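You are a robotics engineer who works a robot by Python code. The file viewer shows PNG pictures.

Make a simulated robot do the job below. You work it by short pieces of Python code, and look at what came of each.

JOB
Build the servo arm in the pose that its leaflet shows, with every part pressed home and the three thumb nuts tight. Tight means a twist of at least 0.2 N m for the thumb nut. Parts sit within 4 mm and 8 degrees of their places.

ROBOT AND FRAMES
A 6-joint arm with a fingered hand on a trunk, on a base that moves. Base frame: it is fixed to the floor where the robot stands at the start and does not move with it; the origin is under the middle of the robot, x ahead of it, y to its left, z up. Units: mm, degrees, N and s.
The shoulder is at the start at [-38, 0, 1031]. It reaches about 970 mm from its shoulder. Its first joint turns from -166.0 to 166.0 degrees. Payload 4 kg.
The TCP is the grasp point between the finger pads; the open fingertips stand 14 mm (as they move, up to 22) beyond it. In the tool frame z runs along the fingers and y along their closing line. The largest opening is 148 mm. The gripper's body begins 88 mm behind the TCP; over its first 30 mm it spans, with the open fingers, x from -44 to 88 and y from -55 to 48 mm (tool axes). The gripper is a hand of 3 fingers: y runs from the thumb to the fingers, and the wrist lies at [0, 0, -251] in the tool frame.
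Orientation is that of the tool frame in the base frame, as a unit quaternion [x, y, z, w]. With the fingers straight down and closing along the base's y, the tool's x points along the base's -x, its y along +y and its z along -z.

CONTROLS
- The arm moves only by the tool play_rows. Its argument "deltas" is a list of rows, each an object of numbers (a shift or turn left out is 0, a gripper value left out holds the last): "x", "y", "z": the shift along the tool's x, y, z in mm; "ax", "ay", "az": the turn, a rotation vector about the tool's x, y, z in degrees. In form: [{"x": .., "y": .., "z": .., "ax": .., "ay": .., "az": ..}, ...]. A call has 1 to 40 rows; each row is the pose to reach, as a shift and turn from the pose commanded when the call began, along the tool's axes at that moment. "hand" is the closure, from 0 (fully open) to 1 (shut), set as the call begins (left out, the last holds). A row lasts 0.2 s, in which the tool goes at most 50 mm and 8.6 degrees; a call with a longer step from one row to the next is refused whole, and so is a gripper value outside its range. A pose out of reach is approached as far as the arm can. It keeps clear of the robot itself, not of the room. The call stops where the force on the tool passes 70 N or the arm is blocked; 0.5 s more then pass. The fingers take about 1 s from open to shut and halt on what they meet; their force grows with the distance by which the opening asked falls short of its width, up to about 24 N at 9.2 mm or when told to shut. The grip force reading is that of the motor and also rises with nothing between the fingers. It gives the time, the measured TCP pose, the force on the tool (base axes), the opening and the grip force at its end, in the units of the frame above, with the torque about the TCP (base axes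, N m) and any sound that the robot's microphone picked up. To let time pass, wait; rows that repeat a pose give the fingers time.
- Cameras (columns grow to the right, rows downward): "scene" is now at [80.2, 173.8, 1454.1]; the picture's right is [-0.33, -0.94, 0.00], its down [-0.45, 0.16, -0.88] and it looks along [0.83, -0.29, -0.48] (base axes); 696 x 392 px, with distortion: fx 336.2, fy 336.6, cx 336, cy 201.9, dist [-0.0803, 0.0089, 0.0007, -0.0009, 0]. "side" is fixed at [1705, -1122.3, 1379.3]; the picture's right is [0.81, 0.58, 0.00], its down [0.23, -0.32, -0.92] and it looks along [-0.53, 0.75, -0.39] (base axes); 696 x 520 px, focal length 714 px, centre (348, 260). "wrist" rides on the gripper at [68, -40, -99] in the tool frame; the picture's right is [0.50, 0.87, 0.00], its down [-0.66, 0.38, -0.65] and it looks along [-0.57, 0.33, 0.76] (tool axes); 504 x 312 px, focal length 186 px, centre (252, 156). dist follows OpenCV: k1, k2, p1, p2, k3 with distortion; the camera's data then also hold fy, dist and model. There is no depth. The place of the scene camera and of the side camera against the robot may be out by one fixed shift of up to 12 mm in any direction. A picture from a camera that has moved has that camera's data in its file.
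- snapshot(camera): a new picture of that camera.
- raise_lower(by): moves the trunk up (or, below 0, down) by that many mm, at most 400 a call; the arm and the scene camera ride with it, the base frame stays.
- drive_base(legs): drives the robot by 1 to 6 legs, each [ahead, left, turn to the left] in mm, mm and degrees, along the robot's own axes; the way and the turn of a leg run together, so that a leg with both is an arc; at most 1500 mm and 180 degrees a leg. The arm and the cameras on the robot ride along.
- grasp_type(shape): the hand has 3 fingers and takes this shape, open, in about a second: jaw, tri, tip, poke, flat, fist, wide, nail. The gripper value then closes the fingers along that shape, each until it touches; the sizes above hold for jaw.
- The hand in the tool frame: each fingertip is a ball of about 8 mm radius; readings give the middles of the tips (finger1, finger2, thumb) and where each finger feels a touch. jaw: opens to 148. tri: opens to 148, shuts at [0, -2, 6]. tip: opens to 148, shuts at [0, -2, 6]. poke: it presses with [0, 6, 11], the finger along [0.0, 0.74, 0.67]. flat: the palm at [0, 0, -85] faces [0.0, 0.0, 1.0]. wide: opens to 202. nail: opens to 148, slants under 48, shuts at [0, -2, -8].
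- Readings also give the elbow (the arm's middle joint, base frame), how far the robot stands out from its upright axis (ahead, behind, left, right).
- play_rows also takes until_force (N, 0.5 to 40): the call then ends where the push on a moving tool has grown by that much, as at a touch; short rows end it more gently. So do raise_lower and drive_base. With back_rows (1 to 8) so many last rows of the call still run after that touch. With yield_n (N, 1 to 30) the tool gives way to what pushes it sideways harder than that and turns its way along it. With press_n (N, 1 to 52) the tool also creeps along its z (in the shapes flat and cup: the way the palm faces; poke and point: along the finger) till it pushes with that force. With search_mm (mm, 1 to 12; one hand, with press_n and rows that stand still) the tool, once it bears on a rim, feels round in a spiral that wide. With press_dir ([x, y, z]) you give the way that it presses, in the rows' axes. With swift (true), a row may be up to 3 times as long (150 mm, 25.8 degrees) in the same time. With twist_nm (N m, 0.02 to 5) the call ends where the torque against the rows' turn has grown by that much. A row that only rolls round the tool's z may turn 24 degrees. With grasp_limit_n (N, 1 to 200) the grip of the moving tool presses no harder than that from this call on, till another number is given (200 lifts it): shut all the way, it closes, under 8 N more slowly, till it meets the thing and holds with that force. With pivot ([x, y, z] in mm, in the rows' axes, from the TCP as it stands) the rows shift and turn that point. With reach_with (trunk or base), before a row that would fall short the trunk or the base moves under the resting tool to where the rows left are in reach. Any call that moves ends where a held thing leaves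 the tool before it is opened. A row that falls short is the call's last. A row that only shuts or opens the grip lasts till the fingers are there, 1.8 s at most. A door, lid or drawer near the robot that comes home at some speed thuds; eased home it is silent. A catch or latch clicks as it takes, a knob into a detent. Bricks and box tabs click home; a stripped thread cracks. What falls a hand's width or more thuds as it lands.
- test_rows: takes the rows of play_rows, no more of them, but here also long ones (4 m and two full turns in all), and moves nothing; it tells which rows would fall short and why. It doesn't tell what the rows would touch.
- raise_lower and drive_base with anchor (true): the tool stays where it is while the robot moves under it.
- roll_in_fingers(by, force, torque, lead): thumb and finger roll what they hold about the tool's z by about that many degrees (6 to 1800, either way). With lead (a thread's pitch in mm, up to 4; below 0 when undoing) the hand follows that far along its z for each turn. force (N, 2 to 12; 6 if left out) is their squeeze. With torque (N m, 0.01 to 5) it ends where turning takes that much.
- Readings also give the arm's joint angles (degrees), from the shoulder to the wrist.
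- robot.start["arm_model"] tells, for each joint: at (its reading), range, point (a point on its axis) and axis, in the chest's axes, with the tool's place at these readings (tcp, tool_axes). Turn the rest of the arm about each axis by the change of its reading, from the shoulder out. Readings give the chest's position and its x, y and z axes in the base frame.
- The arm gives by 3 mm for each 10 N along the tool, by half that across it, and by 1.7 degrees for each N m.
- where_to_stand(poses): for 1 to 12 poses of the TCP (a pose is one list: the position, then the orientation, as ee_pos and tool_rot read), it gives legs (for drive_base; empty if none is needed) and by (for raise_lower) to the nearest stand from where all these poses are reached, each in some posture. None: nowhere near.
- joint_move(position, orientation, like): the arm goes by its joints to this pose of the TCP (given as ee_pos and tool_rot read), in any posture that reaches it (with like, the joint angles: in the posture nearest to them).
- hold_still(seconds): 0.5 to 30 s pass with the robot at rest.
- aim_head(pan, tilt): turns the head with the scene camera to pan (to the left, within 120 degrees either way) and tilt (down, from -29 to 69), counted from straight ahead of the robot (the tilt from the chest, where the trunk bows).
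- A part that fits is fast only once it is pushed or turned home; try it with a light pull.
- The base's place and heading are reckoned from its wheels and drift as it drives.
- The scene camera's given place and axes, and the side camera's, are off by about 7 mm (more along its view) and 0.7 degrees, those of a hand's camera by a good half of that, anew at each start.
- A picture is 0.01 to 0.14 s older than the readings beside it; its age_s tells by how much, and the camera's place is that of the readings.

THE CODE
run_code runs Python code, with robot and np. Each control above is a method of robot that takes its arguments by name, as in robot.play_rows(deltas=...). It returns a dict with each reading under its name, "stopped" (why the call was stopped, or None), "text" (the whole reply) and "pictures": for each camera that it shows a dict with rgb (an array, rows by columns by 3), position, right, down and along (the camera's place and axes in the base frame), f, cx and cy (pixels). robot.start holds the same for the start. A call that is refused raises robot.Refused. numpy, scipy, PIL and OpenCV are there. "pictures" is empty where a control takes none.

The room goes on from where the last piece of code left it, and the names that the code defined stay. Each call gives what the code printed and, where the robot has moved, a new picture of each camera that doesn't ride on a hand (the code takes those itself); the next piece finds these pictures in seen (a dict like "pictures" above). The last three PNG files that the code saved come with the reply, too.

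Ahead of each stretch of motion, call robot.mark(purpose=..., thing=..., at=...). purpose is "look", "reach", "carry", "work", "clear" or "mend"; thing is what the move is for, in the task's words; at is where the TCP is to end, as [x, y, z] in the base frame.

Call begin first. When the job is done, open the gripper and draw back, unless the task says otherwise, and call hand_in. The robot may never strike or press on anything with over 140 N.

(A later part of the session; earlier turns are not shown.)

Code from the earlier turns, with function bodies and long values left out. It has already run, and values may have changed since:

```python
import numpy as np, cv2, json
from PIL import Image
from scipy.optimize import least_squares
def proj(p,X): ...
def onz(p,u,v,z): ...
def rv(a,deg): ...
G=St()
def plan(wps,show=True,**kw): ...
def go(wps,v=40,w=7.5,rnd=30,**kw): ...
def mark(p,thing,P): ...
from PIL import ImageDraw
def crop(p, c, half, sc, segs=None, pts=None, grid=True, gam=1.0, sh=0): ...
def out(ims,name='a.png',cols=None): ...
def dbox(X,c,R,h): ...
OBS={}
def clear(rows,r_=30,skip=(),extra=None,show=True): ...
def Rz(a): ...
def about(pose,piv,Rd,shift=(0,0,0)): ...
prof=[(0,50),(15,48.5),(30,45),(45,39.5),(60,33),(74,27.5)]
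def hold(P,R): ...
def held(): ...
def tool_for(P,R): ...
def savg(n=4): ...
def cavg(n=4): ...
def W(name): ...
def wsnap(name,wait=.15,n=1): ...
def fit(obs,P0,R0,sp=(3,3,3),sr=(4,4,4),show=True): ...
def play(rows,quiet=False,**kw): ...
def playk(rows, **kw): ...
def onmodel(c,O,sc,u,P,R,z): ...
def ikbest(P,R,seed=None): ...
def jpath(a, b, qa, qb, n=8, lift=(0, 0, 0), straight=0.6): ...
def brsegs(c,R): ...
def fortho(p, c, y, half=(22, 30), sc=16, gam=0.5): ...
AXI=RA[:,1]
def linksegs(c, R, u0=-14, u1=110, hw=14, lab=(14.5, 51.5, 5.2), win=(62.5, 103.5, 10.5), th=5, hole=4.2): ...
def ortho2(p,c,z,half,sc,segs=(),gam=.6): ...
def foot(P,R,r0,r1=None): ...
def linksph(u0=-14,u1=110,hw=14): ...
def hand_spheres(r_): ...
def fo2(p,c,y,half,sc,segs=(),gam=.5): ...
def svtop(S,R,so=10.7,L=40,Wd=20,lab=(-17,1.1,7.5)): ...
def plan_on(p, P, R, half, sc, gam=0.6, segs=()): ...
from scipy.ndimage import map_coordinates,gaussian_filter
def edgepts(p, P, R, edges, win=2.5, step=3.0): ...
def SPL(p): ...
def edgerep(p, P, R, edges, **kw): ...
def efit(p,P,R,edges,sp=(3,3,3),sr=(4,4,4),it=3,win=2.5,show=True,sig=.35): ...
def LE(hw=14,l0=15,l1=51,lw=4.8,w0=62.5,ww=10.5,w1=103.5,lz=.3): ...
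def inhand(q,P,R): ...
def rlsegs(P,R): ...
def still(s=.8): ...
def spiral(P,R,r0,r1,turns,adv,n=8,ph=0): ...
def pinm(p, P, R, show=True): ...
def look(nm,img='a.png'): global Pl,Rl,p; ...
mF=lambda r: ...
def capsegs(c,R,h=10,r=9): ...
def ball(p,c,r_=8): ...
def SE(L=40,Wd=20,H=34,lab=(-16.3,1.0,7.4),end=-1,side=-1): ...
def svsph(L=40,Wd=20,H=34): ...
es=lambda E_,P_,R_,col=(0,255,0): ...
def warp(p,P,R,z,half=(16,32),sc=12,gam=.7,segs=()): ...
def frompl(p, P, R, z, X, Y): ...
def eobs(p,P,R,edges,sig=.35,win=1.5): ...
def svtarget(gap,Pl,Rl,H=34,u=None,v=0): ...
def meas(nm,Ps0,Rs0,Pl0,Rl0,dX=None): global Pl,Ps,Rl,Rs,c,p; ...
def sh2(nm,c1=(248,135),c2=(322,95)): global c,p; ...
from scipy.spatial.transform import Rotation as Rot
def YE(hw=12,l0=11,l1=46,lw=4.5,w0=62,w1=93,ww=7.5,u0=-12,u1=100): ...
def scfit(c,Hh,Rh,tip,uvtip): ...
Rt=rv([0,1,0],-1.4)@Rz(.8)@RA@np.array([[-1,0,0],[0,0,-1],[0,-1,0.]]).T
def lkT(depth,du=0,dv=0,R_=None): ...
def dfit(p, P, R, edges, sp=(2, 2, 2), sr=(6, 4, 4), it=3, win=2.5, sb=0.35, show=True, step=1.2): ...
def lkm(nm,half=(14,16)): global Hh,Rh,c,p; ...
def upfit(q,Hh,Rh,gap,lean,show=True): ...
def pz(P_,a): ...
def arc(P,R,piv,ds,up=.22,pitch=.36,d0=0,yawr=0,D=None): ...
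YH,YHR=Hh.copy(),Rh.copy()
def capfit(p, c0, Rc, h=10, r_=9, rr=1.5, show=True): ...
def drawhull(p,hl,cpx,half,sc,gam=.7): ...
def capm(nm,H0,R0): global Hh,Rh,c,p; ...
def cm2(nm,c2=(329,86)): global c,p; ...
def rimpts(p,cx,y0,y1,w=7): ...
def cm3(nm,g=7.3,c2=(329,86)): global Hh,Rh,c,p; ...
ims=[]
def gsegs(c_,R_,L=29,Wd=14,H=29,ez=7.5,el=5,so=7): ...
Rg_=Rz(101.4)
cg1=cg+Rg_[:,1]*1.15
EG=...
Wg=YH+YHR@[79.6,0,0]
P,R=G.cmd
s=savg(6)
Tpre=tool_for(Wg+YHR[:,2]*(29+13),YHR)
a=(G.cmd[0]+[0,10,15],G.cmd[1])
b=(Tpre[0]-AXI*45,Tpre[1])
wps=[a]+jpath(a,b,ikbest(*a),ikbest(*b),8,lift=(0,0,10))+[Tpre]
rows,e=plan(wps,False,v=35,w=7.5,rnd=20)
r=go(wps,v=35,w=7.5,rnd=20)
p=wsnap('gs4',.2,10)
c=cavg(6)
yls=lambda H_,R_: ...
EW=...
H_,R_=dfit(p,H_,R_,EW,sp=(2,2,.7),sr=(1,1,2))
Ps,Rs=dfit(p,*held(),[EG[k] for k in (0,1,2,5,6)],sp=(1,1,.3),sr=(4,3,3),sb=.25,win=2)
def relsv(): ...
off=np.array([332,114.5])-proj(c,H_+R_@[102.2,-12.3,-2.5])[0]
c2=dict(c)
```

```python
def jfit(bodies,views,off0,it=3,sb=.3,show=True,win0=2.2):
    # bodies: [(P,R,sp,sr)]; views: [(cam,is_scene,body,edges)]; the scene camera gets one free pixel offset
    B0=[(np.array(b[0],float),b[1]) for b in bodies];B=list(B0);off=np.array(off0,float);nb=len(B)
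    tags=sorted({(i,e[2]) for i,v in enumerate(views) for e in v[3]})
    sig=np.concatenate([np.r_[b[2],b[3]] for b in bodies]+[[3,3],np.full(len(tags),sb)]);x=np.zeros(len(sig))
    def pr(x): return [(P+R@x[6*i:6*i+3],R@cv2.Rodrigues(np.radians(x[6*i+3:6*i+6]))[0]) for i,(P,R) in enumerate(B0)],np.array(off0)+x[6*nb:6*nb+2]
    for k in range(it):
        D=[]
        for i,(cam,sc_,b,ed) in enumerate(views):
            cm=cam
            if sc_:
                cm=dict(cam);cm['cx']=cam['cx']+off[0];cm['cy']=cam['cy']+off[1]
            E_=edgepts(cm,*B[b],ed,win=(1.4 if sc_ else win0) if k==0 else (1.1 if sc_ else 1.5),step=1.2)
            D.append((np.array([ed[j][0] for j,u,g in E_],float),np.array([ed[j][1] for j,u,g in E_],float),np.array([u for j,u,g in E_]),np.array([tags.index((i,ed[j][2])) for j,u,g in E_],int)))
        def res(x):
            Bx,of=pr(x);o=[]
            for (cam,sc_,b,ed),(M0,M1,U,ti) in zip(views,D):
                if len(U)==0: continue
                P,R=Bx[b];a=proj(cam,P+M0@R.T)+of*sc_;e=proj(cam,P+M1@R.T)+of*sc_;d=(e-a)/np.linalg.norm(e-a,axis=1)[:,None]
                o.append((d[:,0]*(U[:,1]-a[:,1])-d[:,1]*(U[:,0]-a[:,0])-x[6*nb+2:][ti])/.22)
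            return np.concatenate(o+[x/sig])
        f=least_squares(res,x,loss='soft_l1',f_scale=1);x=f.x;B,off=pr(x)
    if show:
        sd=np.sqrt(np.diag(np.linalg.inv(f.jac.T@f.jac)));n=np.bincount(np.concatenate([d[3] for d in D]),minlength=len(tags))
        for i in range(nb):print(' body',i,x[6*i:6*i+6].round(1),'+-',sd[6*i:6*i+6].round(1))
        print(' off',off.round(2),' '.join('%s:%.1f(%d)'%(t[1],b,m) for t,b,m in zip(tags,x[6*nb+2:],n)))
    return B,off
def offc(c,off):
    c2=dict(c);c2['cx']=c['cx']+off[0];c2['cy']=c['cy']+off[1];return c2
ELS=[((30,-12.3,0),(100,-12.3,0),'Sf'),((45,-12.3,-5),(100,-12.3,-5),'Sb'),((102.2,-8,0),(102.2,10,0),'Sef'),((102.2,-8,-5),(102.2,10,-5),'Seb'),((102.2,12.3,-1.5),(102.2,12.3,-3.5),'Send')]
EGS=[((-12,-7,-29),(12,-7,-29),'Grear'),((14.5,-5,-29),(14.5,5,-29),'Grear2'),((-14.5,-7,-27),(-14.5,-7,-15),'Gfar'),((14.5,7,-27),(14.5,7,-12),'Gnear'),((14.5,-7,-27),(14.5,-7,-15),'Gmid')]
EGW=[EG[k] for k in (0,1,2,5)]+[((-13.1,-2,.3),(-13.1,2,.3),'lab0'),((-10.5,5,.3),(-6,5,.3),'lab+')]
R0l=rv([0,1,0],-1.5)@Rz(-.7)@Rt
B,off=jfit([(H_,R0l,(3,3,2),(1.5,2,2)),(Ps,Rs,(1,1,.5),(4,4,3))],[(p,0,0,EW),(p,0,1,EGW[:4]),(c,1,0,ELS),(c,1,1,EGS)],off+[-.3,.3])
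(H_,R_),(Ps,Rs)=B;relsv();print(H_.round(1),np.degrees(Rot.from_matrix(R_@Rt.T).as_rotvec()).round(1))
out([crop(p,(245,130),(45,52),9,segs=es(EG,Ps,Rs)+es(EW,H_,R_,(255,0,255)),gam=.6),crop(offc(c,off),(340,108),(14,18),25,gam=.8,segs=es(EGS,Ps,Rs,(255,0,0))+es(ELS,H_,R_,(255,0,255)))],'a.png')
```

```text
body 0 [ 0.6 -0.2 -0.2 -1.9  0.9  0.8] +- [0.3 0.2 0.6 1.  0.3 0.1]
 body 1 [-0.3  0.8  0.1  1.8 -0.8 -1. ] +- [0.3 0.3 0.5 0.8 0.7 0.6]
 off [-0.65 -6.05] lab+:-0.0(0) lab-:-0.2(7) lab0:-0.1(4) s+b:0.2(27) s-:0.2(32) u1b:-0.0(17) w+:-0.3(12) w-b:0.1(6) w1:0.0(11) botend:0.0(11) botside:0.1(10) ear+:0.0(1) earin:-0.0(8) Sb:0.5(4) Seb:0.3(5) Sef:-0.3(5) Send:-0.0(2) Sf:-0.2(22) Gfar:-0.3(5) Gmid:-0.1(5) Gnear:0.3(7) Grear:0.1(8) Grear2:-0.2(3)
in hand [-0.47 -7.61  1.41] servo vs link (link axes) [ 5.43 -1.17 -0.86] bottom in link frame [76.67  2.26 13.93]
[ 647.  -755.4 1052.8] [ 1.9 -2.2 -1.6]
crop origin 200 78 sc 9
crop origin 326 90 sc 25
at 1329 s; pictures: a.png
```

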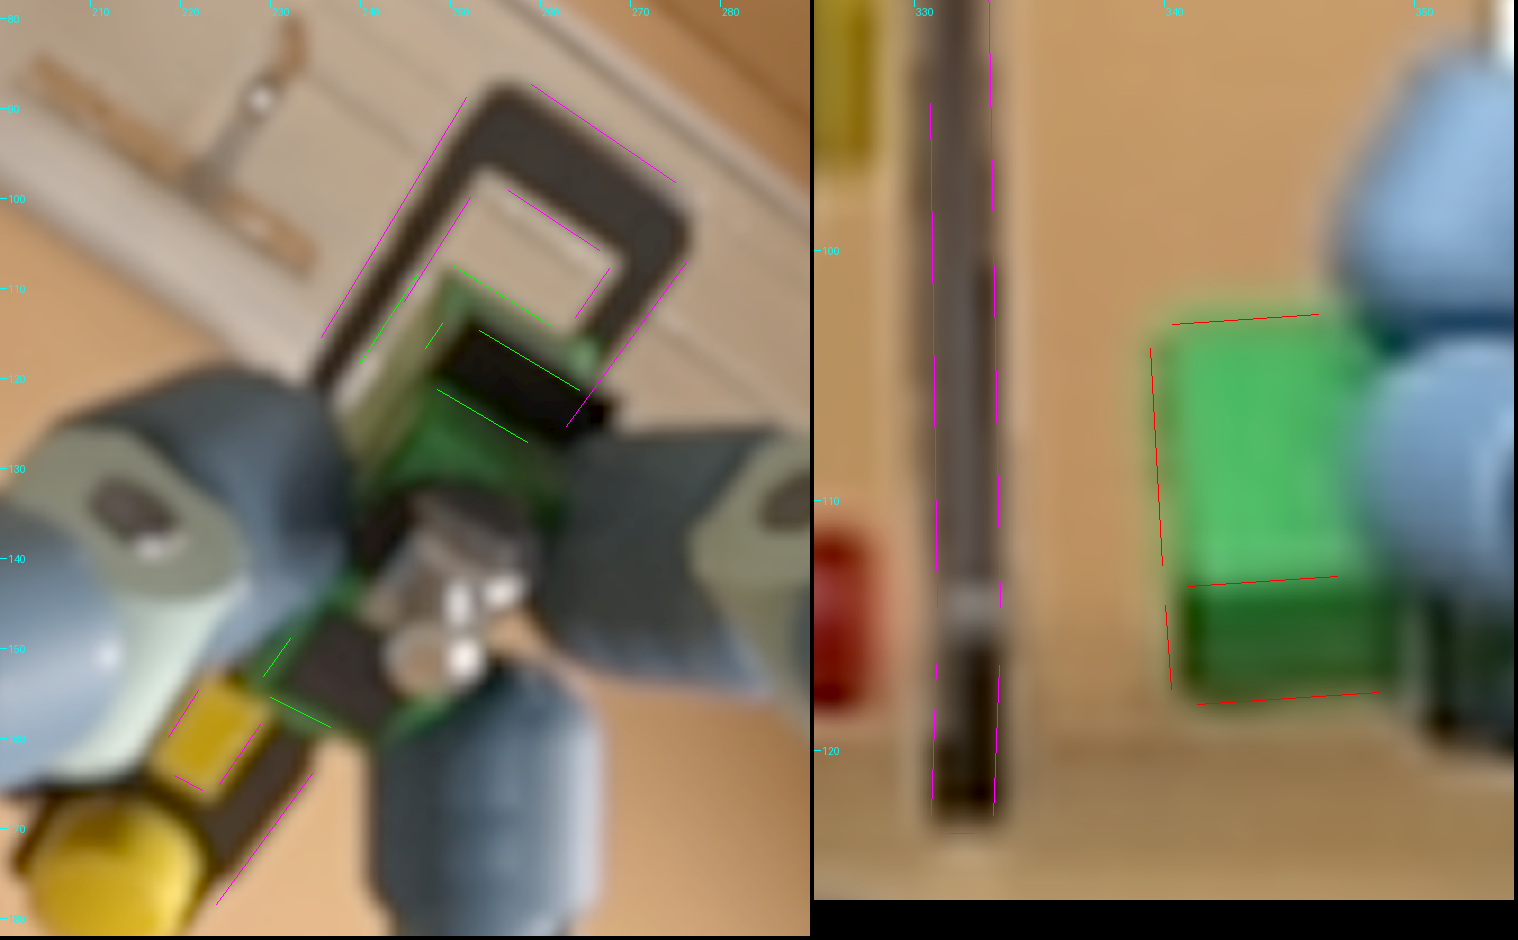

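```python
def chan(p,w,lo=None):
    L=(p['rgb'].astype(float)/255)**2.2;S=L.sum(2)+.03;g=(L@np.array(w,float))/S
    g=(g-g.min())/(g.max()-g.min());q={k:v for k,v in p.items() if k in ('position','right','down','along','f','fy','cx','cy','dist','P','R')};q['rgb']=np.repeat((255*g**(1/2.2))[...,None],3,2);return q
pg=chan(p,(-1,1,0));qg=chan(W('gs1'),(-1,1,0))
EGC=[((14.16,-3,-7),(14.16,5,-7),'earin'),((14.5,-5,-29),(14.5,5,-29),'botend'),((12,7,-29),(1,7,-29),'botside'),((-14.5,-3,-.5),(-14.5,4,-.5),'topend'),((-13,7,-7),(-9,7,-7),'side')]
edgerep(qg,cg1,Rg_,EGC,step=1,win=2);edgerep(pg,Ps,Rs,EGC,step=1,win=2)
def g8(q): q=dict(q);q['rgb']=(255*(q['rgb']/255)**2.2).astype('u1');return q
out([crop(g8(qg),(250,135),(28,32),12,segs=es(EGC,cg1,Rg_)),crop(g8(pg),(250,135),(28,32),12,segs=es(EGC,Ps,Rs))],'a.png')
```

```text
earin 14.38(0.03,12) | botend 13.69(0.20,13) | botside 6.51(0.15,13) | topend -15.17(0.14,10)
earin 14.34(0.50,6) | botend 13.61(0.11,13) | botside 8.32(0.08,13) | topend -15.11(0.56,10)
crop origin 222 103 sc 12
crop origin 222 103 sc 12
at 1329 s; pictures: a.png
```

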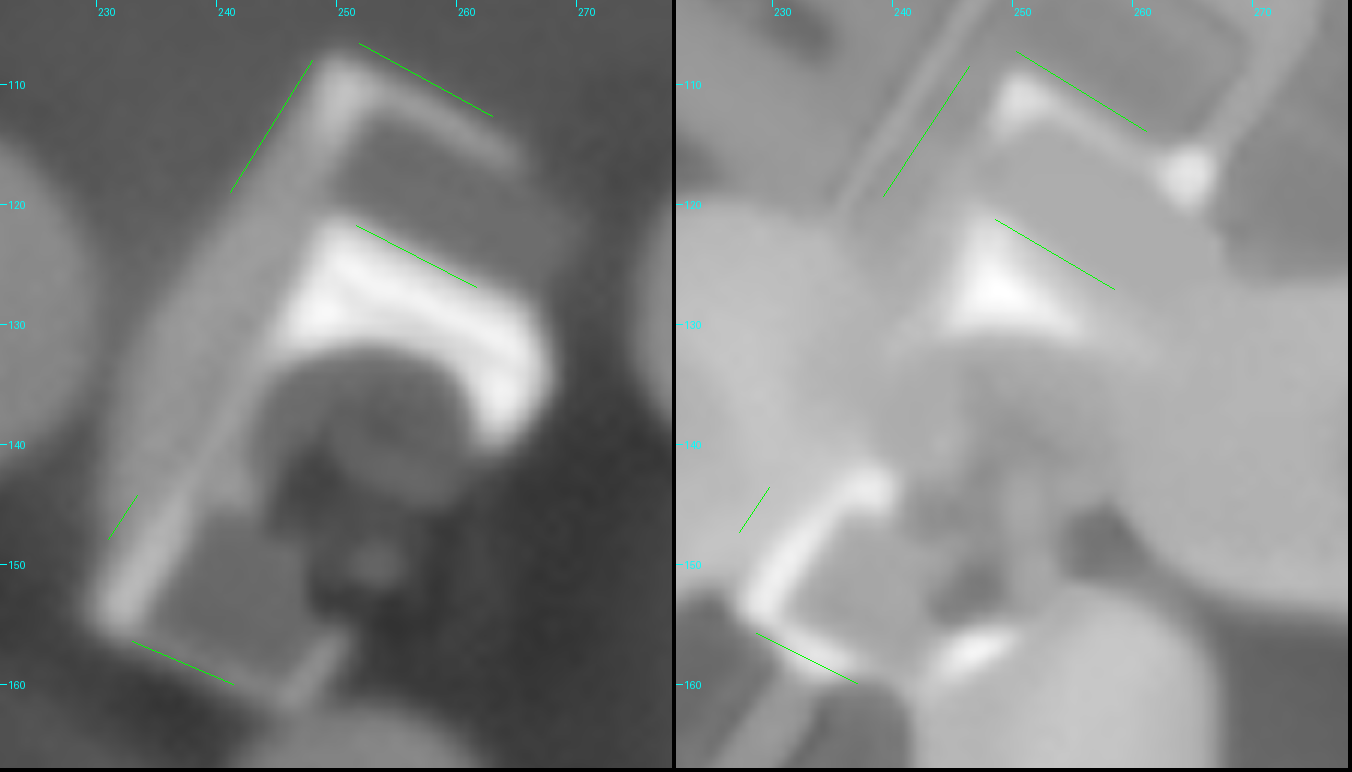

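```python
out([crop(W('gs1'),(249,135),(26,32),16,gam=.55),crop(p,(249,135),(26,32),16,gam=.55)],'a.png')
```

```text
crop origin 223 103 sc 16
crop origin 223 103 sc 16
at 1329 s; pictures: a.png
```

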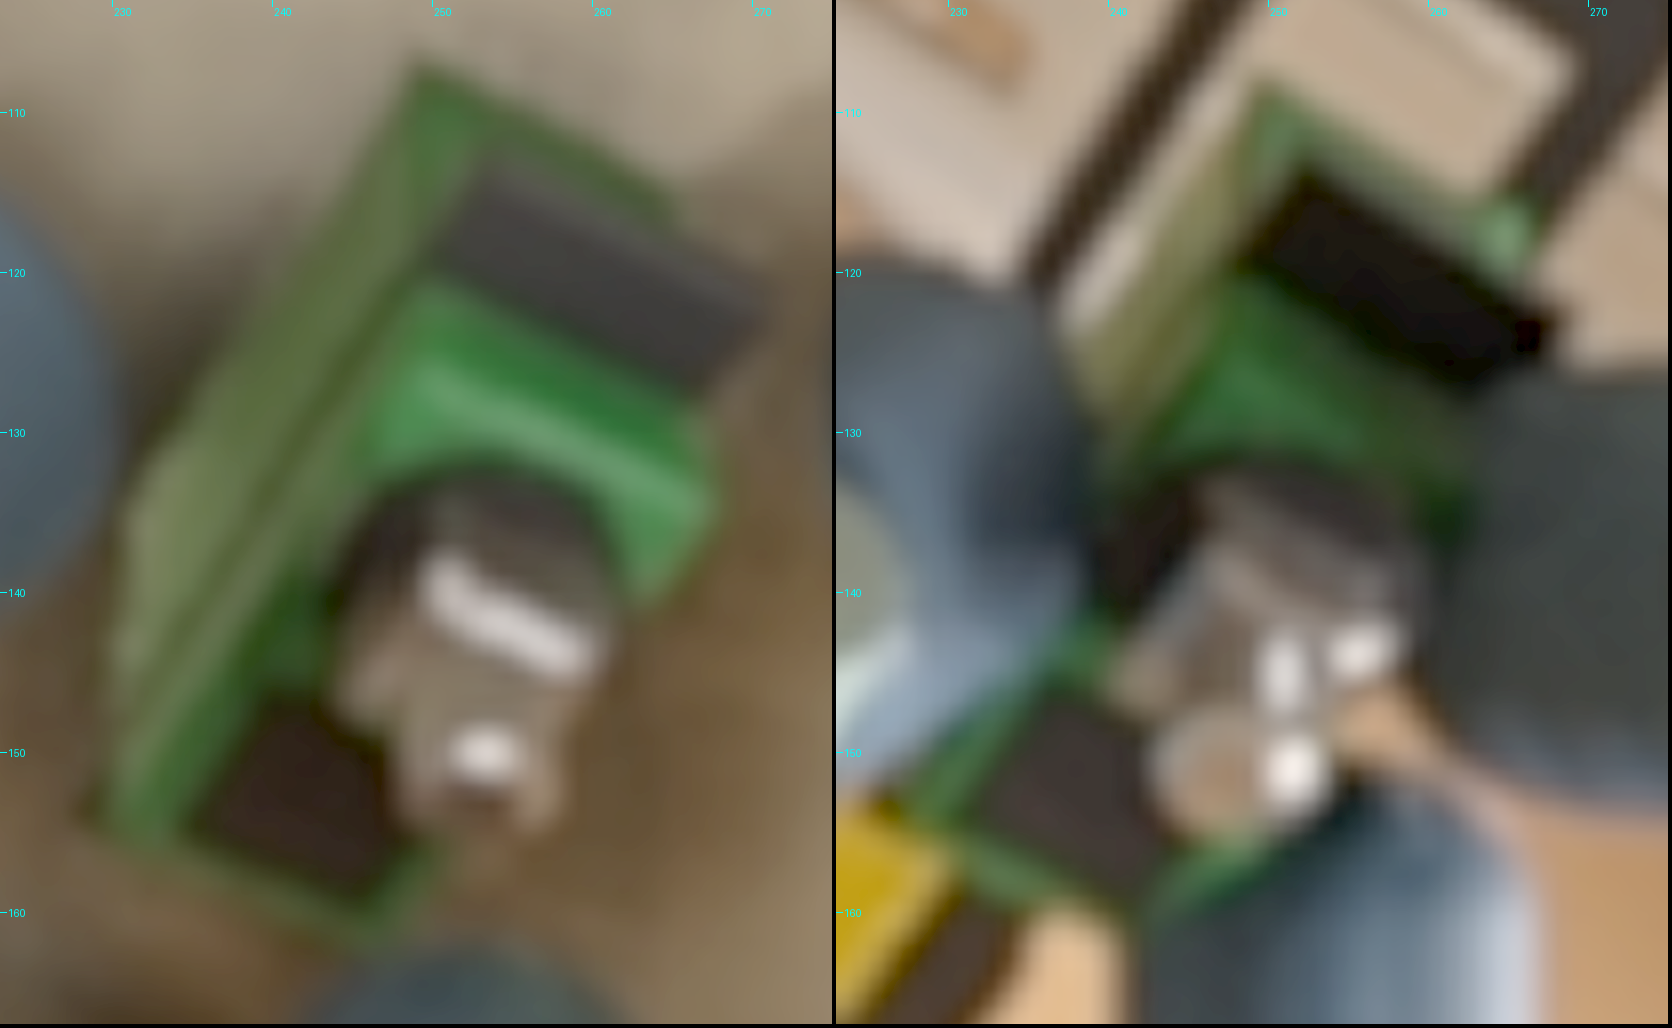

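```python
q=W('gs1');cor=[((424,58),(426,76),-29),((487,150),(469,166),-9.2),((425,268),(404,262),-7),((772,300),(724,318),-8.5),((272,692),(214,690),.3),((185,828),(126,818),.3),((360,912),(299,905),.3),((475,790),(396,775),14.5),((318,222),(314,226),-29)]
GM=[Rg_.T@(onz(q,223+a[0]/16,103+a[1]/16,cg1[2]+z)-cg1) for a,b,z in cor];print(np.round(GM,1))
ob=[(p,m,223+b[0]/16,103+b[1]/16,.4) for m,(a,b,z) in zip(GM[:8],cor)]+eobs(p,Ps,Rs,[EG[1]],.4)[:4]
Ps,Rs=fit(ob,*held(),sp=(1.5,.7,1.5),sr=(5,5,5));relsv()
B,off=jfit([(H_,R_,(3,3,2),(1,2,2)),(Ps,Rs,(.3,.3,.5),(.7,.9,.8))],[(p,0,0,EW),(c,1,0,ELS),(c,1,1,EGS)],off)
(H_,R_),(Ps,Rs)=B;relsv();print(H_.round(1),np.degrees(Rot.from_matrix(R_@Rt.T).as_rotvec()).round(1),np.degrees(Rot.from_matrix(Rs@Rt.T).as_rotvec()).round(1))
```

```text
[[ 13.6   6.6 -29. ]
 [ 19.7   6.9  -9.2]
 [ 14.8   7.   -7. ]
 [ 20.2  -6.9  -8.5]
 [ -3.    4.3   0.3]
 [-11.8   4.1   0.3]
 [-12.3  -5.2   0.3]
 [  6.8  -0.1  14.5]
 [  3.4   6.8 -29. ]]
fit P [ 571.5 -797.6 1047.7] d [ 0.4  0.6 -0.  -1.8 -0.2  1.2] +- [0.3 0.6 0.2 0.6 0.5 0.4] res [0.2 0.8 0.7 1.1 0.6 0.1 0.6 0.1 0.  0.  0.1 0.1]
in hand [-0.84 -6.91  1.98] servo vs link (link axes) [ 4.19 -1.49 -1.5 ] bottom in link frame [76.49  1.01 13.2 ]
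 body 0 [-0.1 -0.1 -0.5 -0.3 -0.2  0.1] +- [0.3 0.2 0.7 0.8 0.3 0.1]
 body 1 [ 0.1  0.   0.1  0.1 -0.2  0.2] +- [0.3 0.3 0.5 0.7 0.7 0.8]
 off [-0.56 -5.75] lab+:-0.0(0) lab-:-0.2(7) lab0:-0.2(4) s+b:0.1(26) s-:0.2(31) u1b:0.0(17) w+:-0.3(12) w-b:0.1(6) w1:0.1(11) Sb:0.7(8) Seb:0.3(5) Sef:-0.2(5) Send:0.2(2) Sf:-0.2(22) Gfar:-0.2(5) Gmid:0.0(5) Gnear:0.4(7) Grear:0.1(8) Grear2:-0.3(3)
in hand [-0.78 -6.96  1.84] servo vs link (link axes) [ 4.62 -1.43 -1.42] bottom in link frame [76.78  1.03 13.55]
[ 647.1 -754.9 1052.9] [ 2.3 -2.3 -1.3] [-2.4 -1.  -0.1]
at 1329 s; pictures: none, as the robot has not moved
```

```python
hold(Ps,Rs)
Rgt=rv([1,0,0],-3.0)@R_@rv([0,1,0],.5)
Bt=H_+R_@[79.6,0,2.5]
T1=tool_for(Bt+Rgt[:,2]*29,Rgt);dP=G.cmd[0]-G.P
r=go([(T1[0]+dP,T1[1])],v=5,w=2);G.cmd=(T1[0]+dP,T1[1])
def gm(nm,H0=None,R0=None,pts=True):
    global p,c,H_,R_,Ps,Rs,off
    p=wsnap(nm,.2,10);c=cavg(8)
    H_,R_=efit(p,H_ if H0 is None else H0,R_ if R0 is None else R0,EW[:5]+EW[7:],sp=(3,1.5,3),sr=(.5,1,.5),win=3.5,it=4,show=False)
    Ps,Rs=held()
    B,off=jfit([(H_,R_,(3,3,2),(1,2,2)),(Ps,Rs,(.3,.3,.4),(.7,.7,.7))],[(p,0,0,EW[:5]+EW[7:]),(c,1,0,ELS),(c,1,1,EGS[2:])],off)
    (H_,R_),(Ps,Rs)=B;relsv();print('link',H_.round(1),np.degrees(Rot.from_matrix(R_@Rt.T).as_rotvec()).round(1))
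    out([plan_on(p,H_+R_[:,0]*84,R_,(14,20),20,.6,segs=[x[0] for x in yls(H_,R_)[3:4]]+[(gsegs(Ps,Rs)[1],(255,0,0))]),crop(p,(249,130),(26,34),12,gam=.55,segs=[(np.array([Ps+Rs@m-.3,Ps+Rs@m+.3]),(255,0,0)) for m in GM]),crop(offc(c,off),(334,108),(12,18),22,gam=.8)],'a.png')
gm('gs5')
```

```text
t=1329.6 P=[ 566.7 -787.7 1055.5] err=[ 0.   0.1 -0.2] [0.  0.3 0.3] F=[-0.1  0.  -0.5] Tq=[-0.01  0.   -0.02] open=19.8 gf=6.9 q=[   7.   53.   85.   81.   91. -149.] | touch: [[8.1, 1.4, 5.7], [-9.9, 0.7, 3.9], [0.1, -14.9, 5.3]]
 body 0 [ 0.1 -0.1  0.1  1.2 -0.3  0. ] +- [0.3 0.2 0.7 0.9 0.3 0.1]
 body 1 [ 0.1  0.   0.   0.2 -0.3  0.1] +- [0.3 0.3 0.4 0.7 0.7 0.7]
 off [-0.82 -5.37] lab+:-0.3(4) lab-:0.2(7) lab0:-0.1(4) s+b:0.1(26) s-:-0.0(27) u1b:-0.1(16) w1:0.2(11) Sb:0.8(17) Seb:0.2(6) Sef:-0.3(6) Send:0.2(2) Sf:-0.4(19) Gfar:-0.1(5) Gmid:0.1(5) Gnear:0.3(7)
in hand [-0.73 -7.01  1.84] servo vs link (link axes) [ 1.94 -0.32  0.29] bottom in link frame [79.97  0.18  1.98]
link [ 647.6 -755.3 1052.6] [ 1.  -1.8 -1.5]
crop origin 223 96 sc 12
crop origin 322 90 sc 22
at 1330 s; pictures: scene, side, a.png
```

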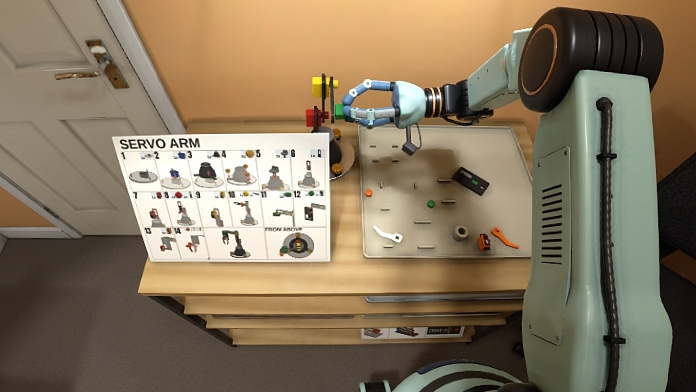

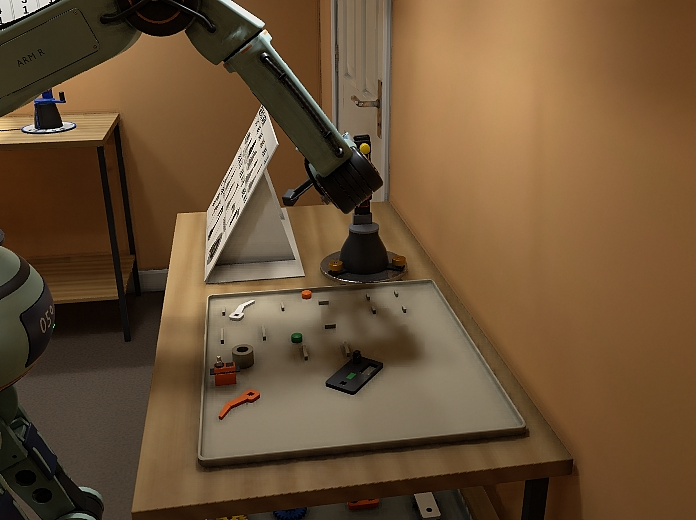

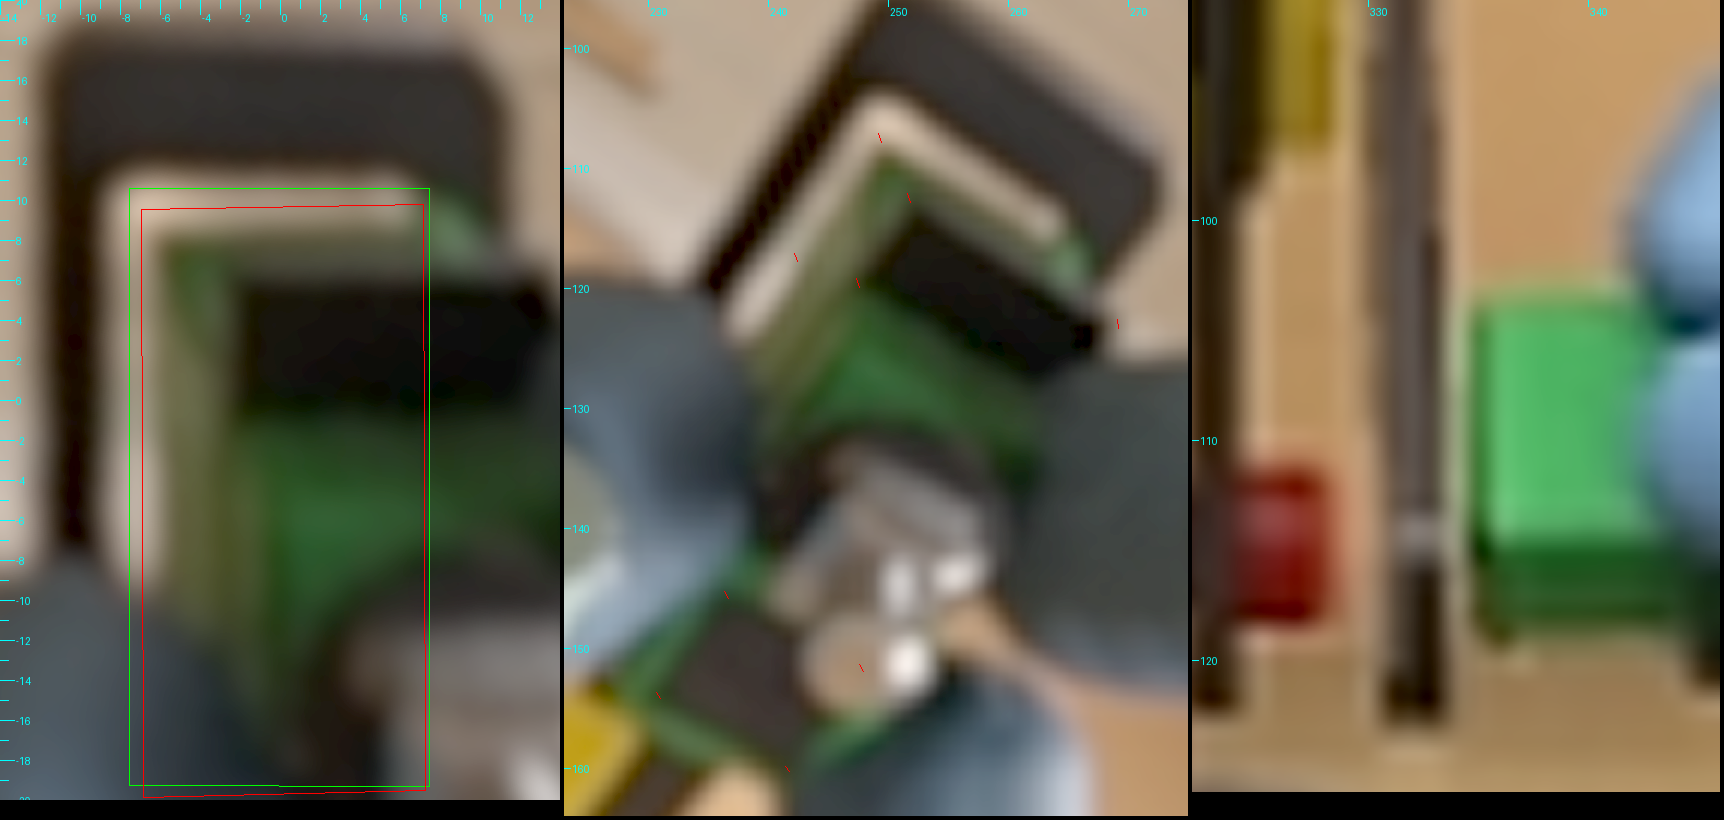

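```python
hold(Ps,Rs);P,R=G.cmd;N_=-R_[:,2];N_=np.array([N_[0],N_[1],0]);P=P-R_[:,0]*.3+[0,0,.3]
mark('work','green servo',G.P+N_*24)
r=playk([(P+N_*d,R) for d in (.5,1.5,2.5,3.5,4.5,5.7,7)])
gm('gs6')
```

```text
t=1331.4 P=[ 567.3 -782.4 1056.5] err=[ 0.3 -1.5  0.5] [-0.1 -0.1  0.3] F=[-0.8 -0.8 -0.3] Tq=[-0.03  0.   -0.03] open=19.8 gf=6.7 q=[   6.   53.   86.   82.   90. -149.] | touch: [[9.0, 0.9, 4.5], [-9.9, 1.0, 4.2], [0.0, -13.4, 4.1]]
 body 0 [-0.  -0.1 -0.3 -0.8 -0.4  0. ] +- [0.4 0.2 0.7 1.  0.3 0.1]
 body 1 [ 0.1  0.1  0.   0.1 -0.1  0.2] +- [0.3 0.3 0.4 0.7 0.7 0.7]
 off [-1.97 -5.7 ] lab+:0.1(5) lab-:0.2(7) lab0:-0.1(4) s+b:-0.2(26) s-:-0.2(30) u1b:0.1(16) w1:-0.0(11) Sb:0.4(17) Seb:0.5(6) Sef:-0.5(5) Send:0.3(2) Sf:-0.3(21) Gfar:-0.2(5) Gmid:0.2(5) Gnear:0.5(7)
in hand [-0.64 -7.08  1.84] servo vs link (link axes) [3.01 0.   1.4 ] bottom in link frame [79.58  0.3  -2.57]
link [ 647.8 -753.8 1052.7] [ 1.8 -1.3 -1. ]
crop origin 223 96 sc 12
crop origin 322 90 sc 22
at 1331 s; pictures: scene, side, a.png
```

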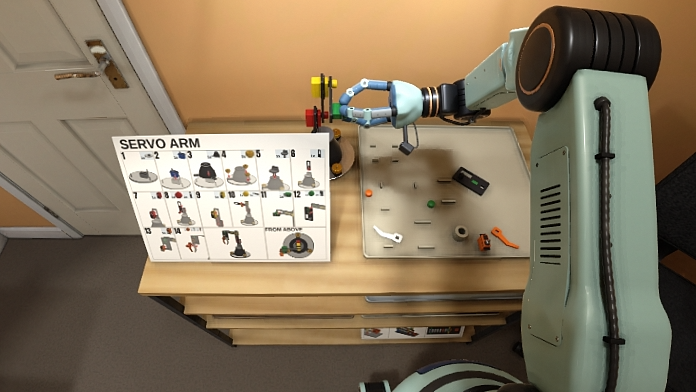

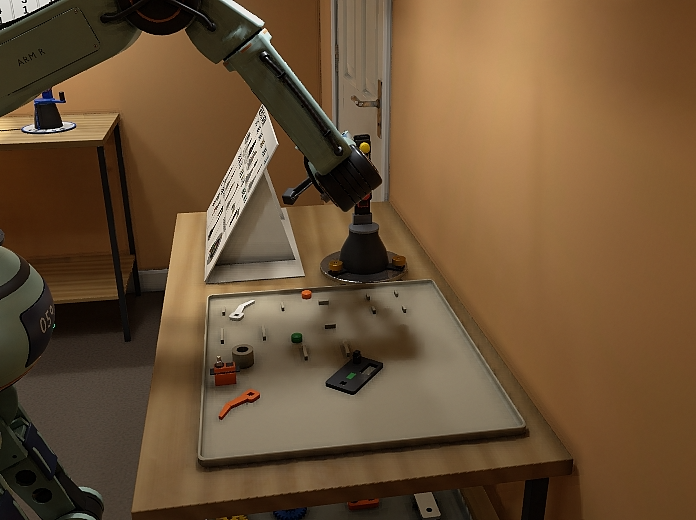

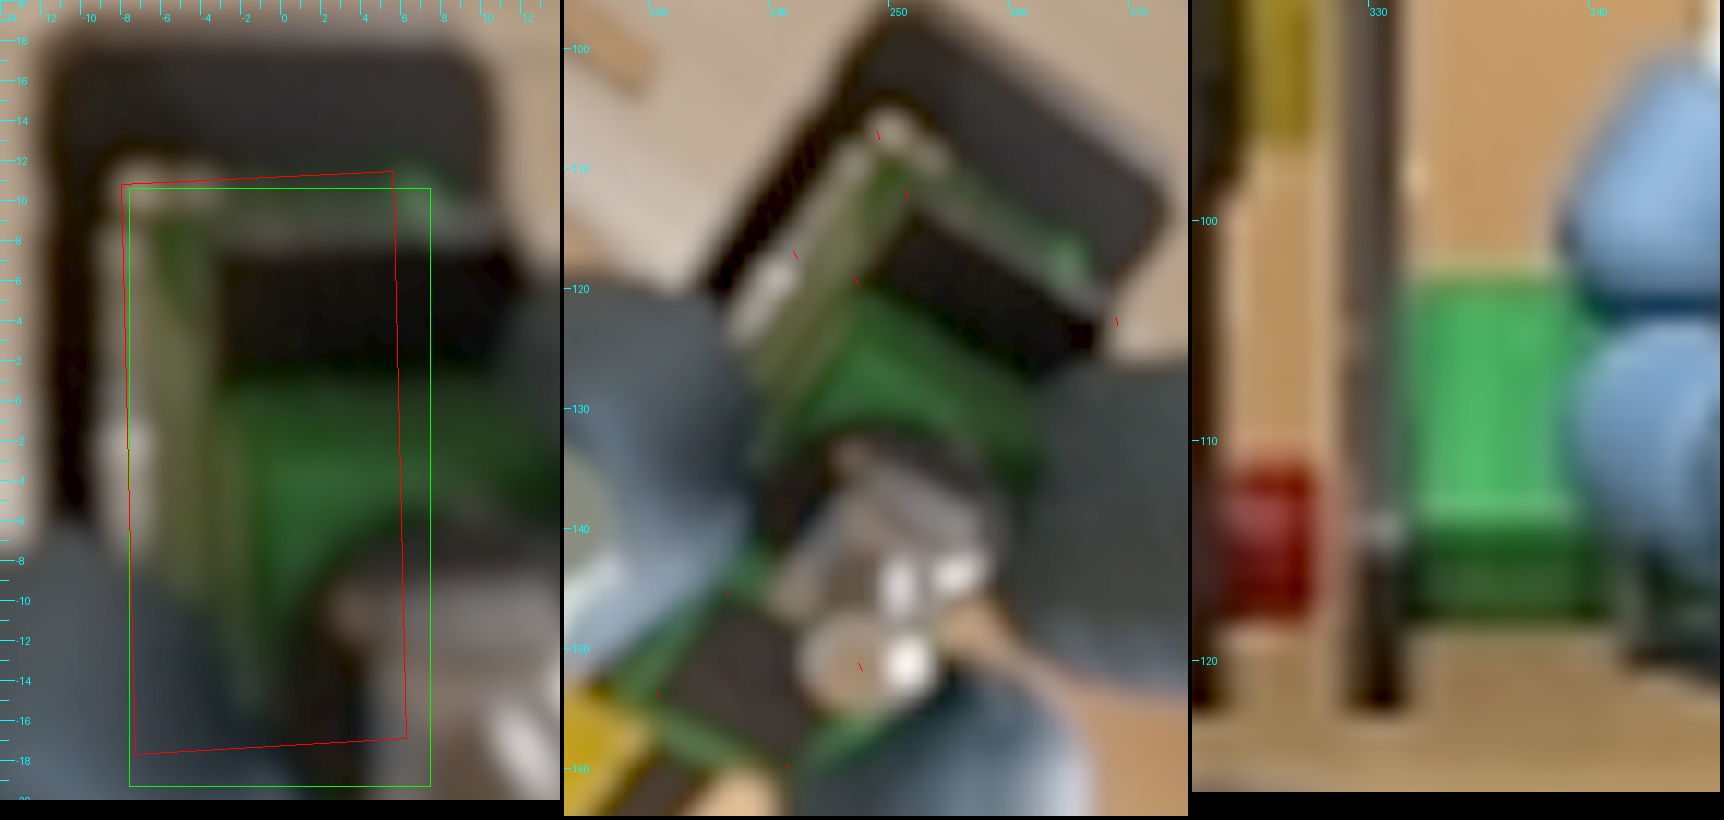

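```python
import matplotlib
def prof(p,P,R,fixed,along,rng,axis):
    xs=np.arange(rng[0],rng[1],.1);L=((p['rgb'].astype(float)/255)**2.2);o=[]
    for f in np.linspace(*fixed,7):
        M=np.c_[xs,np.full(len(xs),f),np.zeros(len(xs))] if axis==0 else np.c_[np.full(len(xs),f),xs,np.zeros(len(xs))]
        uv=proj(p,P+M@R.T);o.append(np.stack([map_coordinates(L[...,k],[uv[:,1],uv[:,0]],order=3) for k in range(3)],1))
    return xs,np.mean(o,0)
def plot(curves,w=520,h=260,ymax=.7):
    im=Image.new('RGB',(w,h),(255,255,255));d=ImageDraw.Draw(im)
    for xs,Y,col in curves:
        X=(xs-xs[0])/(xs[-1]-xs[0])*w;d.line(list(zip(X,h-Y/ymax*h)),fill=col)
    for k in range(int(np.ceil(xs[0])),int(xs[-1])+1): x=(k-xs[0])/(xs[-1]-xs[0])*w;d.line([(x,0),(x,h)],fill=(225,225,225));d.text((x+2,2),str(k),fill=0)
    for xs,Y,col in curves:
        X=(xs-xs[0])/(xs[-1]-xs[0])*w;d.line(list(zip(X,h-Y/ymax*h)),fill=col)
    return np.array(im)
ims=[]
for nm in ('gs4','gs5','gs6'):
    q=W(nm);H1,R1=efit(q,H_+[0,-1.5 if nm!='gs6' else 0,0],R_,EW[:5]+EW[7:],sp=(3,.3,3),sr=(.3,1,.3),win=3,show=False)
    for fixed,rng,ax in (((82,90),(0,16),1),((2,5),(86,106),0),((-4,-1),(86,106),0)):
        xs,Y=prof(q,H1,R1,fixed,None,rng,ax);ims.append(plot([(xs,Y[:,0],(255,0,0)),(xs,Y[:,1],(0,160,0)),(xs,Y[:,2],(0,0,255))]))
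out(ims,'a.png',cols=3)
```

```text
Traceback (most recent call last):
  File "code327", line 1, in <module>
    import matplotlib
ModuleNotFoundError: No module named 'matplotlib'
at 1331 s; pictures: none, as the robot has not moved
```

```python
def prof(p,P,R,fixed,along,rng,axis):
    xs=np.arange(rng[0],rng[1],.1);L=((p['rgb'].astype(float)/255)**2.2);o=[]
    for f in np.linspace(*fixed,7):
        M=np.c_[xs,np.full(len(xs),f),np.zeros(len(xs))] if axis==0 else np.c_[np.full(len(xs),f),xs,np.zeros(len(xs))]
        uv=proj(p,P+M@R.T);o.append(np.stack([map_coordinates(L[...,k],[uv[:,1],uv[:,0]],order=3) for k in range(3)],1))
    return xs,np.mean(o,0)
def plot(curves,w=520,h=260,ymax=.7):
    im=Image.new('RGB',(w,h),(255,255,255));d=ImageDraw.Draw(im);xs=curves[0][0]
    for k in range(int(np.ceil(xs[0])),int(xs[-1])+1): x=(k-xs[0])/(xs[-1]-xs[0])*w;d.line([(x,0),(x,h)],fill=(225,225,225));d.text((x+2,2),str(k),fill=0)
    for xs,Y,col in curves:
        X=(xs-xs[0])/(xs[-1]-xs[0])*w;d.line(list(zip(X,h-Y/ymax*h)),fill=col)
    return np.array(im)
ims=[]
for nm in ('gs4','gs5','gs6'):
    q=W(nm);H1,R1=efit(q,H_+[0,-1.5 if nm!='gs6' else 0,0],R_,EW[:5]+EW[7:],sp=(3,.3,3),sr=(.3,1,.3),win=3,show=False)
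    for fixed,rng,ax in (((82,90),(0,16),1),((2,5),(86,106),0),((-4,-1),(86,106),0)):
        xs,Y=prof(q,H1,R1,fixed,None,rng,ax);ims.append(plot([(xs,Y[:,0],(255,0,0)),(xs,Y[:,1],(0,160,0)),(xs,Y[:,2],(0,0,255))]))
out(ims,'a.png',cols=3)
```

```text
at 1331 s; pictures: a.png
```

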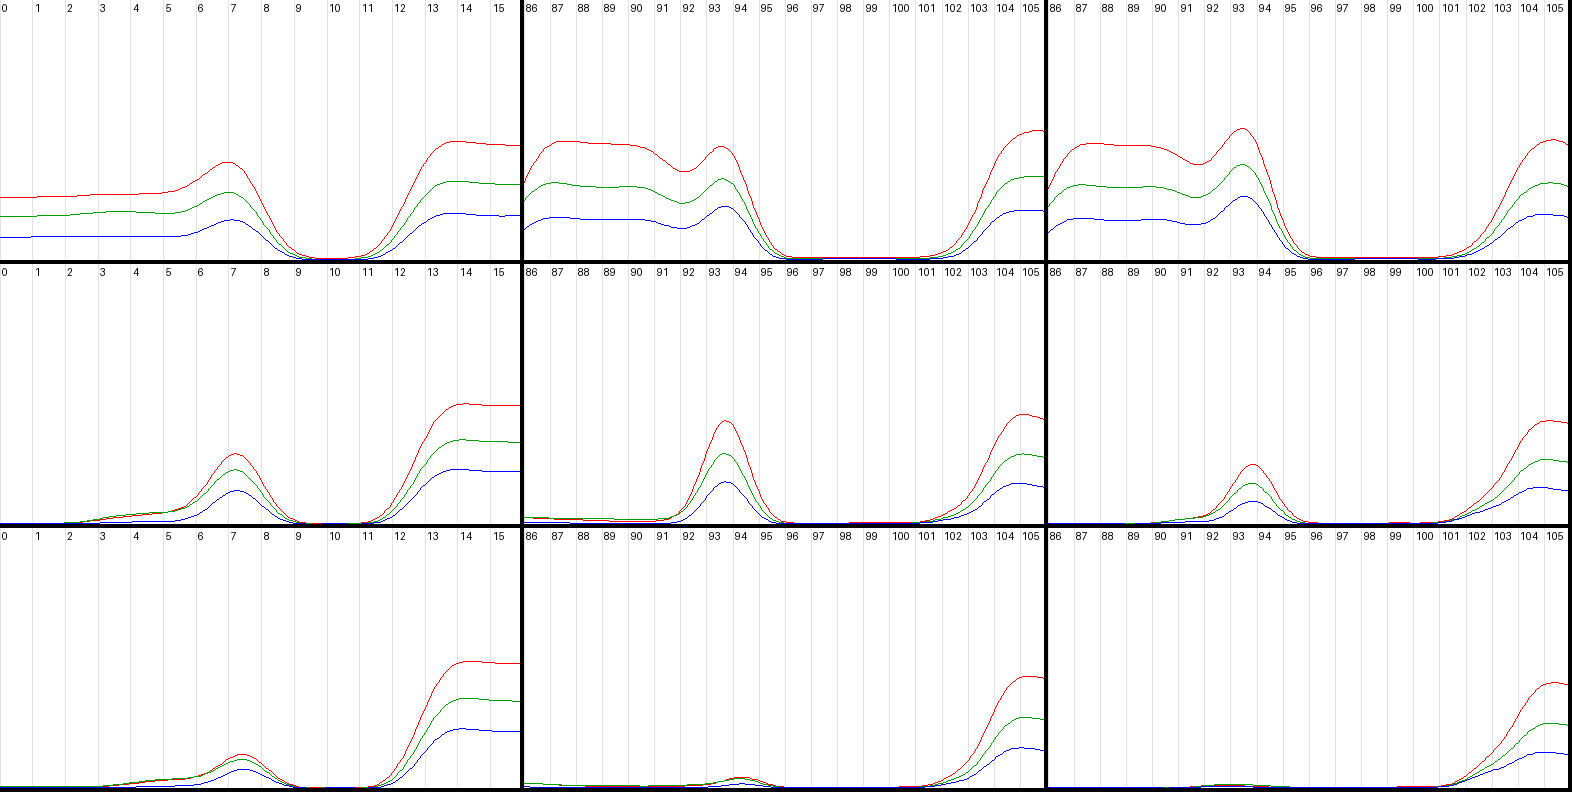

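```python
P,R=G.cmd;piv=P+R@(G.hP-G.hR[:,2]*29)
rows=[about((P,R),piv,rv(R_[:,2],-1.7*t)@Rz(-.5*t),-R_[:,0]*u+N_*d+np.array([0,0,z])) for t,u,d,z in ((.6,.5,-.3,.1),(1,.8,-.2,.2),(1,.8,.3,.25),(1,.75,1.2,.35),(1,.7,2.2,.5),(1,.7,3.2,.6),(1,.7,4.2,.7))]
r=playk(rows)
gm('gs7')
```

```text
t=1332.9 P=[ 567.4 -777.7 1055.6] err=[-0.2 -1.  -1.2] [0.1 0.  0.2] F=[-0.3  1.2 -0.3] Tq=[0.01 0.01 0.  ] open=19.8 gf=7.3 q=[   6.   53.   86.   82.   90. -148.] | touch: [[8.9, 0.5, 5.1], [-10.1, 1.4, 3.5], [-0.1, -13.2, 4.6]]
 body 0 [-0.9  0.2  0.4  1.6  2.8 -0.9] +- [0.5 0.3 0.7 1.2 0.4 0.2]
 body 1 [ 0.  -0.   0.  -0.2  0.2  0.2] +- [0.3 0.3 0.4 0.7 0.7 0.7]
 off [-0.05 -5.71] lab+:-0.0(6) lab-:0.3(7) lab0:0.1(4) s+b:-0.8(26) s-:0.2(30) u1b:-0.5(18) w1:0.3(11) Sb:-0.3(11) Seb:-0.5(5) Sef:0.3(4) Send:0.0(2) Sf:0.4(11) Gfar:-0.4(5) Gmid:0.1(4) Gnear:0.2(7)
in hand [-0.72 -7.01  1.84] servo vs link (link axes) [ 0.95 -2.98  0.61] bottom in link frame [81.23  1.26 -2.84]
link [ 649.6 -754.7 1051.7] [ 0.3 -0.3 -4.8]
crop origin 223 96 sc 12
crop origin 322 90 sc 22
at 1333 s; pictures: scene, side, a.png
```

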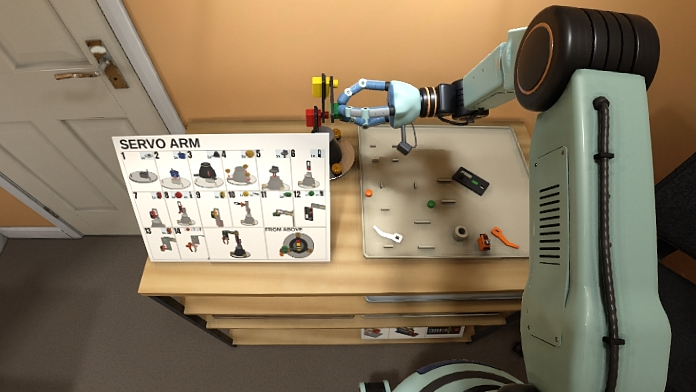

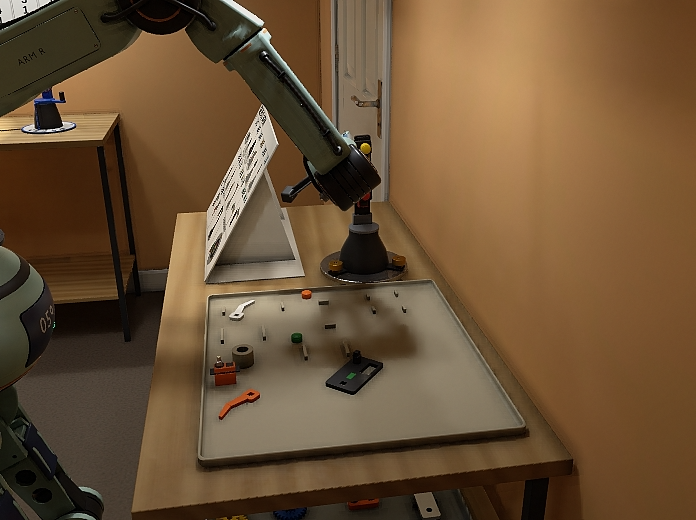

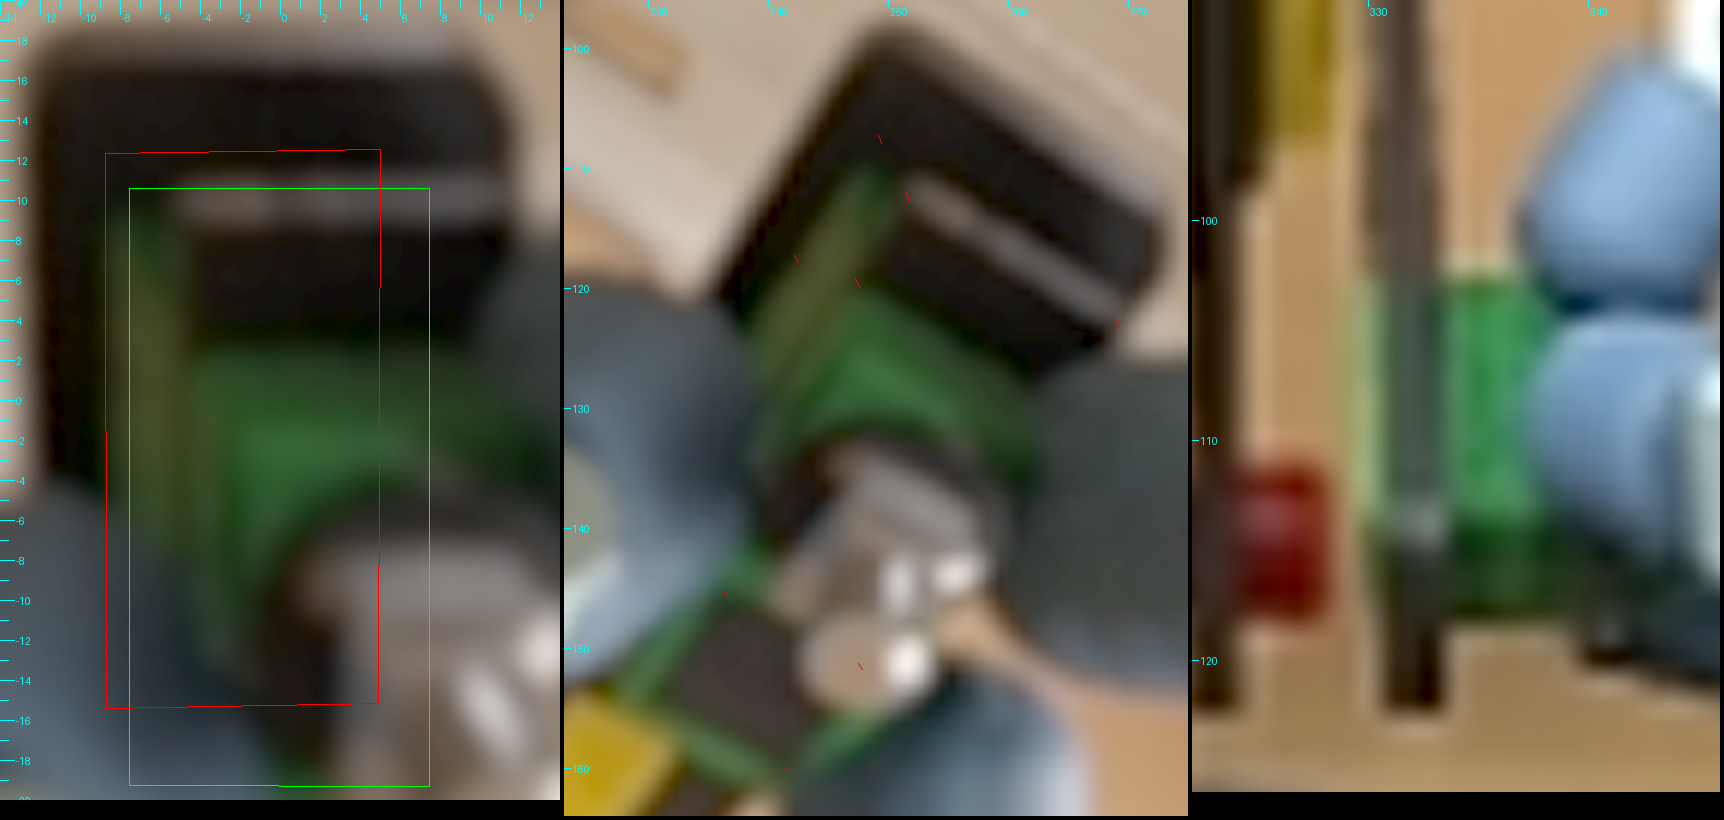

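```python
P,R=G.cmd
r=playk([(P+N_*d+[0,0,.0*d],R) for d in (1,2.5,4,5.5,7,8.2,9,9,9)]);print(mF(r))
def sh3(nm,c1=(249,130),c2=(330,108)):
    global p,c
    p=wsnap(nm,.2,8);c=cavg(8)
    out([crop(p,c1,(34,38),11,gam=.55),crop(c,c2,(16,19),22,gam=.8)],'a.png')
sh3('gs8')
```

```text
t=1334.7 P=[ 568. -769. 1056.] err=[ 0.4 -1.3 -0.8] [0.1 0.  0.2] F=[-0.1  0.7 -0.3] Tq=[ 0.01  0.01 -0.01] open=19.8 gf=7.0 q=[   5.   53.   86.   83.   89. -148.] | mean force: [-0.44, 0.28, 0.02] | touch: [[8.9, 0.6, 4.5], [-10.1, 1.6, 3.4], [0.4, -13.5, 4.1]]
[-0.11  0.51  0.02]
crop origin 215 92 sc 11
crop origin 314 89 sc 22
at 1335 s; pictures: scene, side, a.png
```

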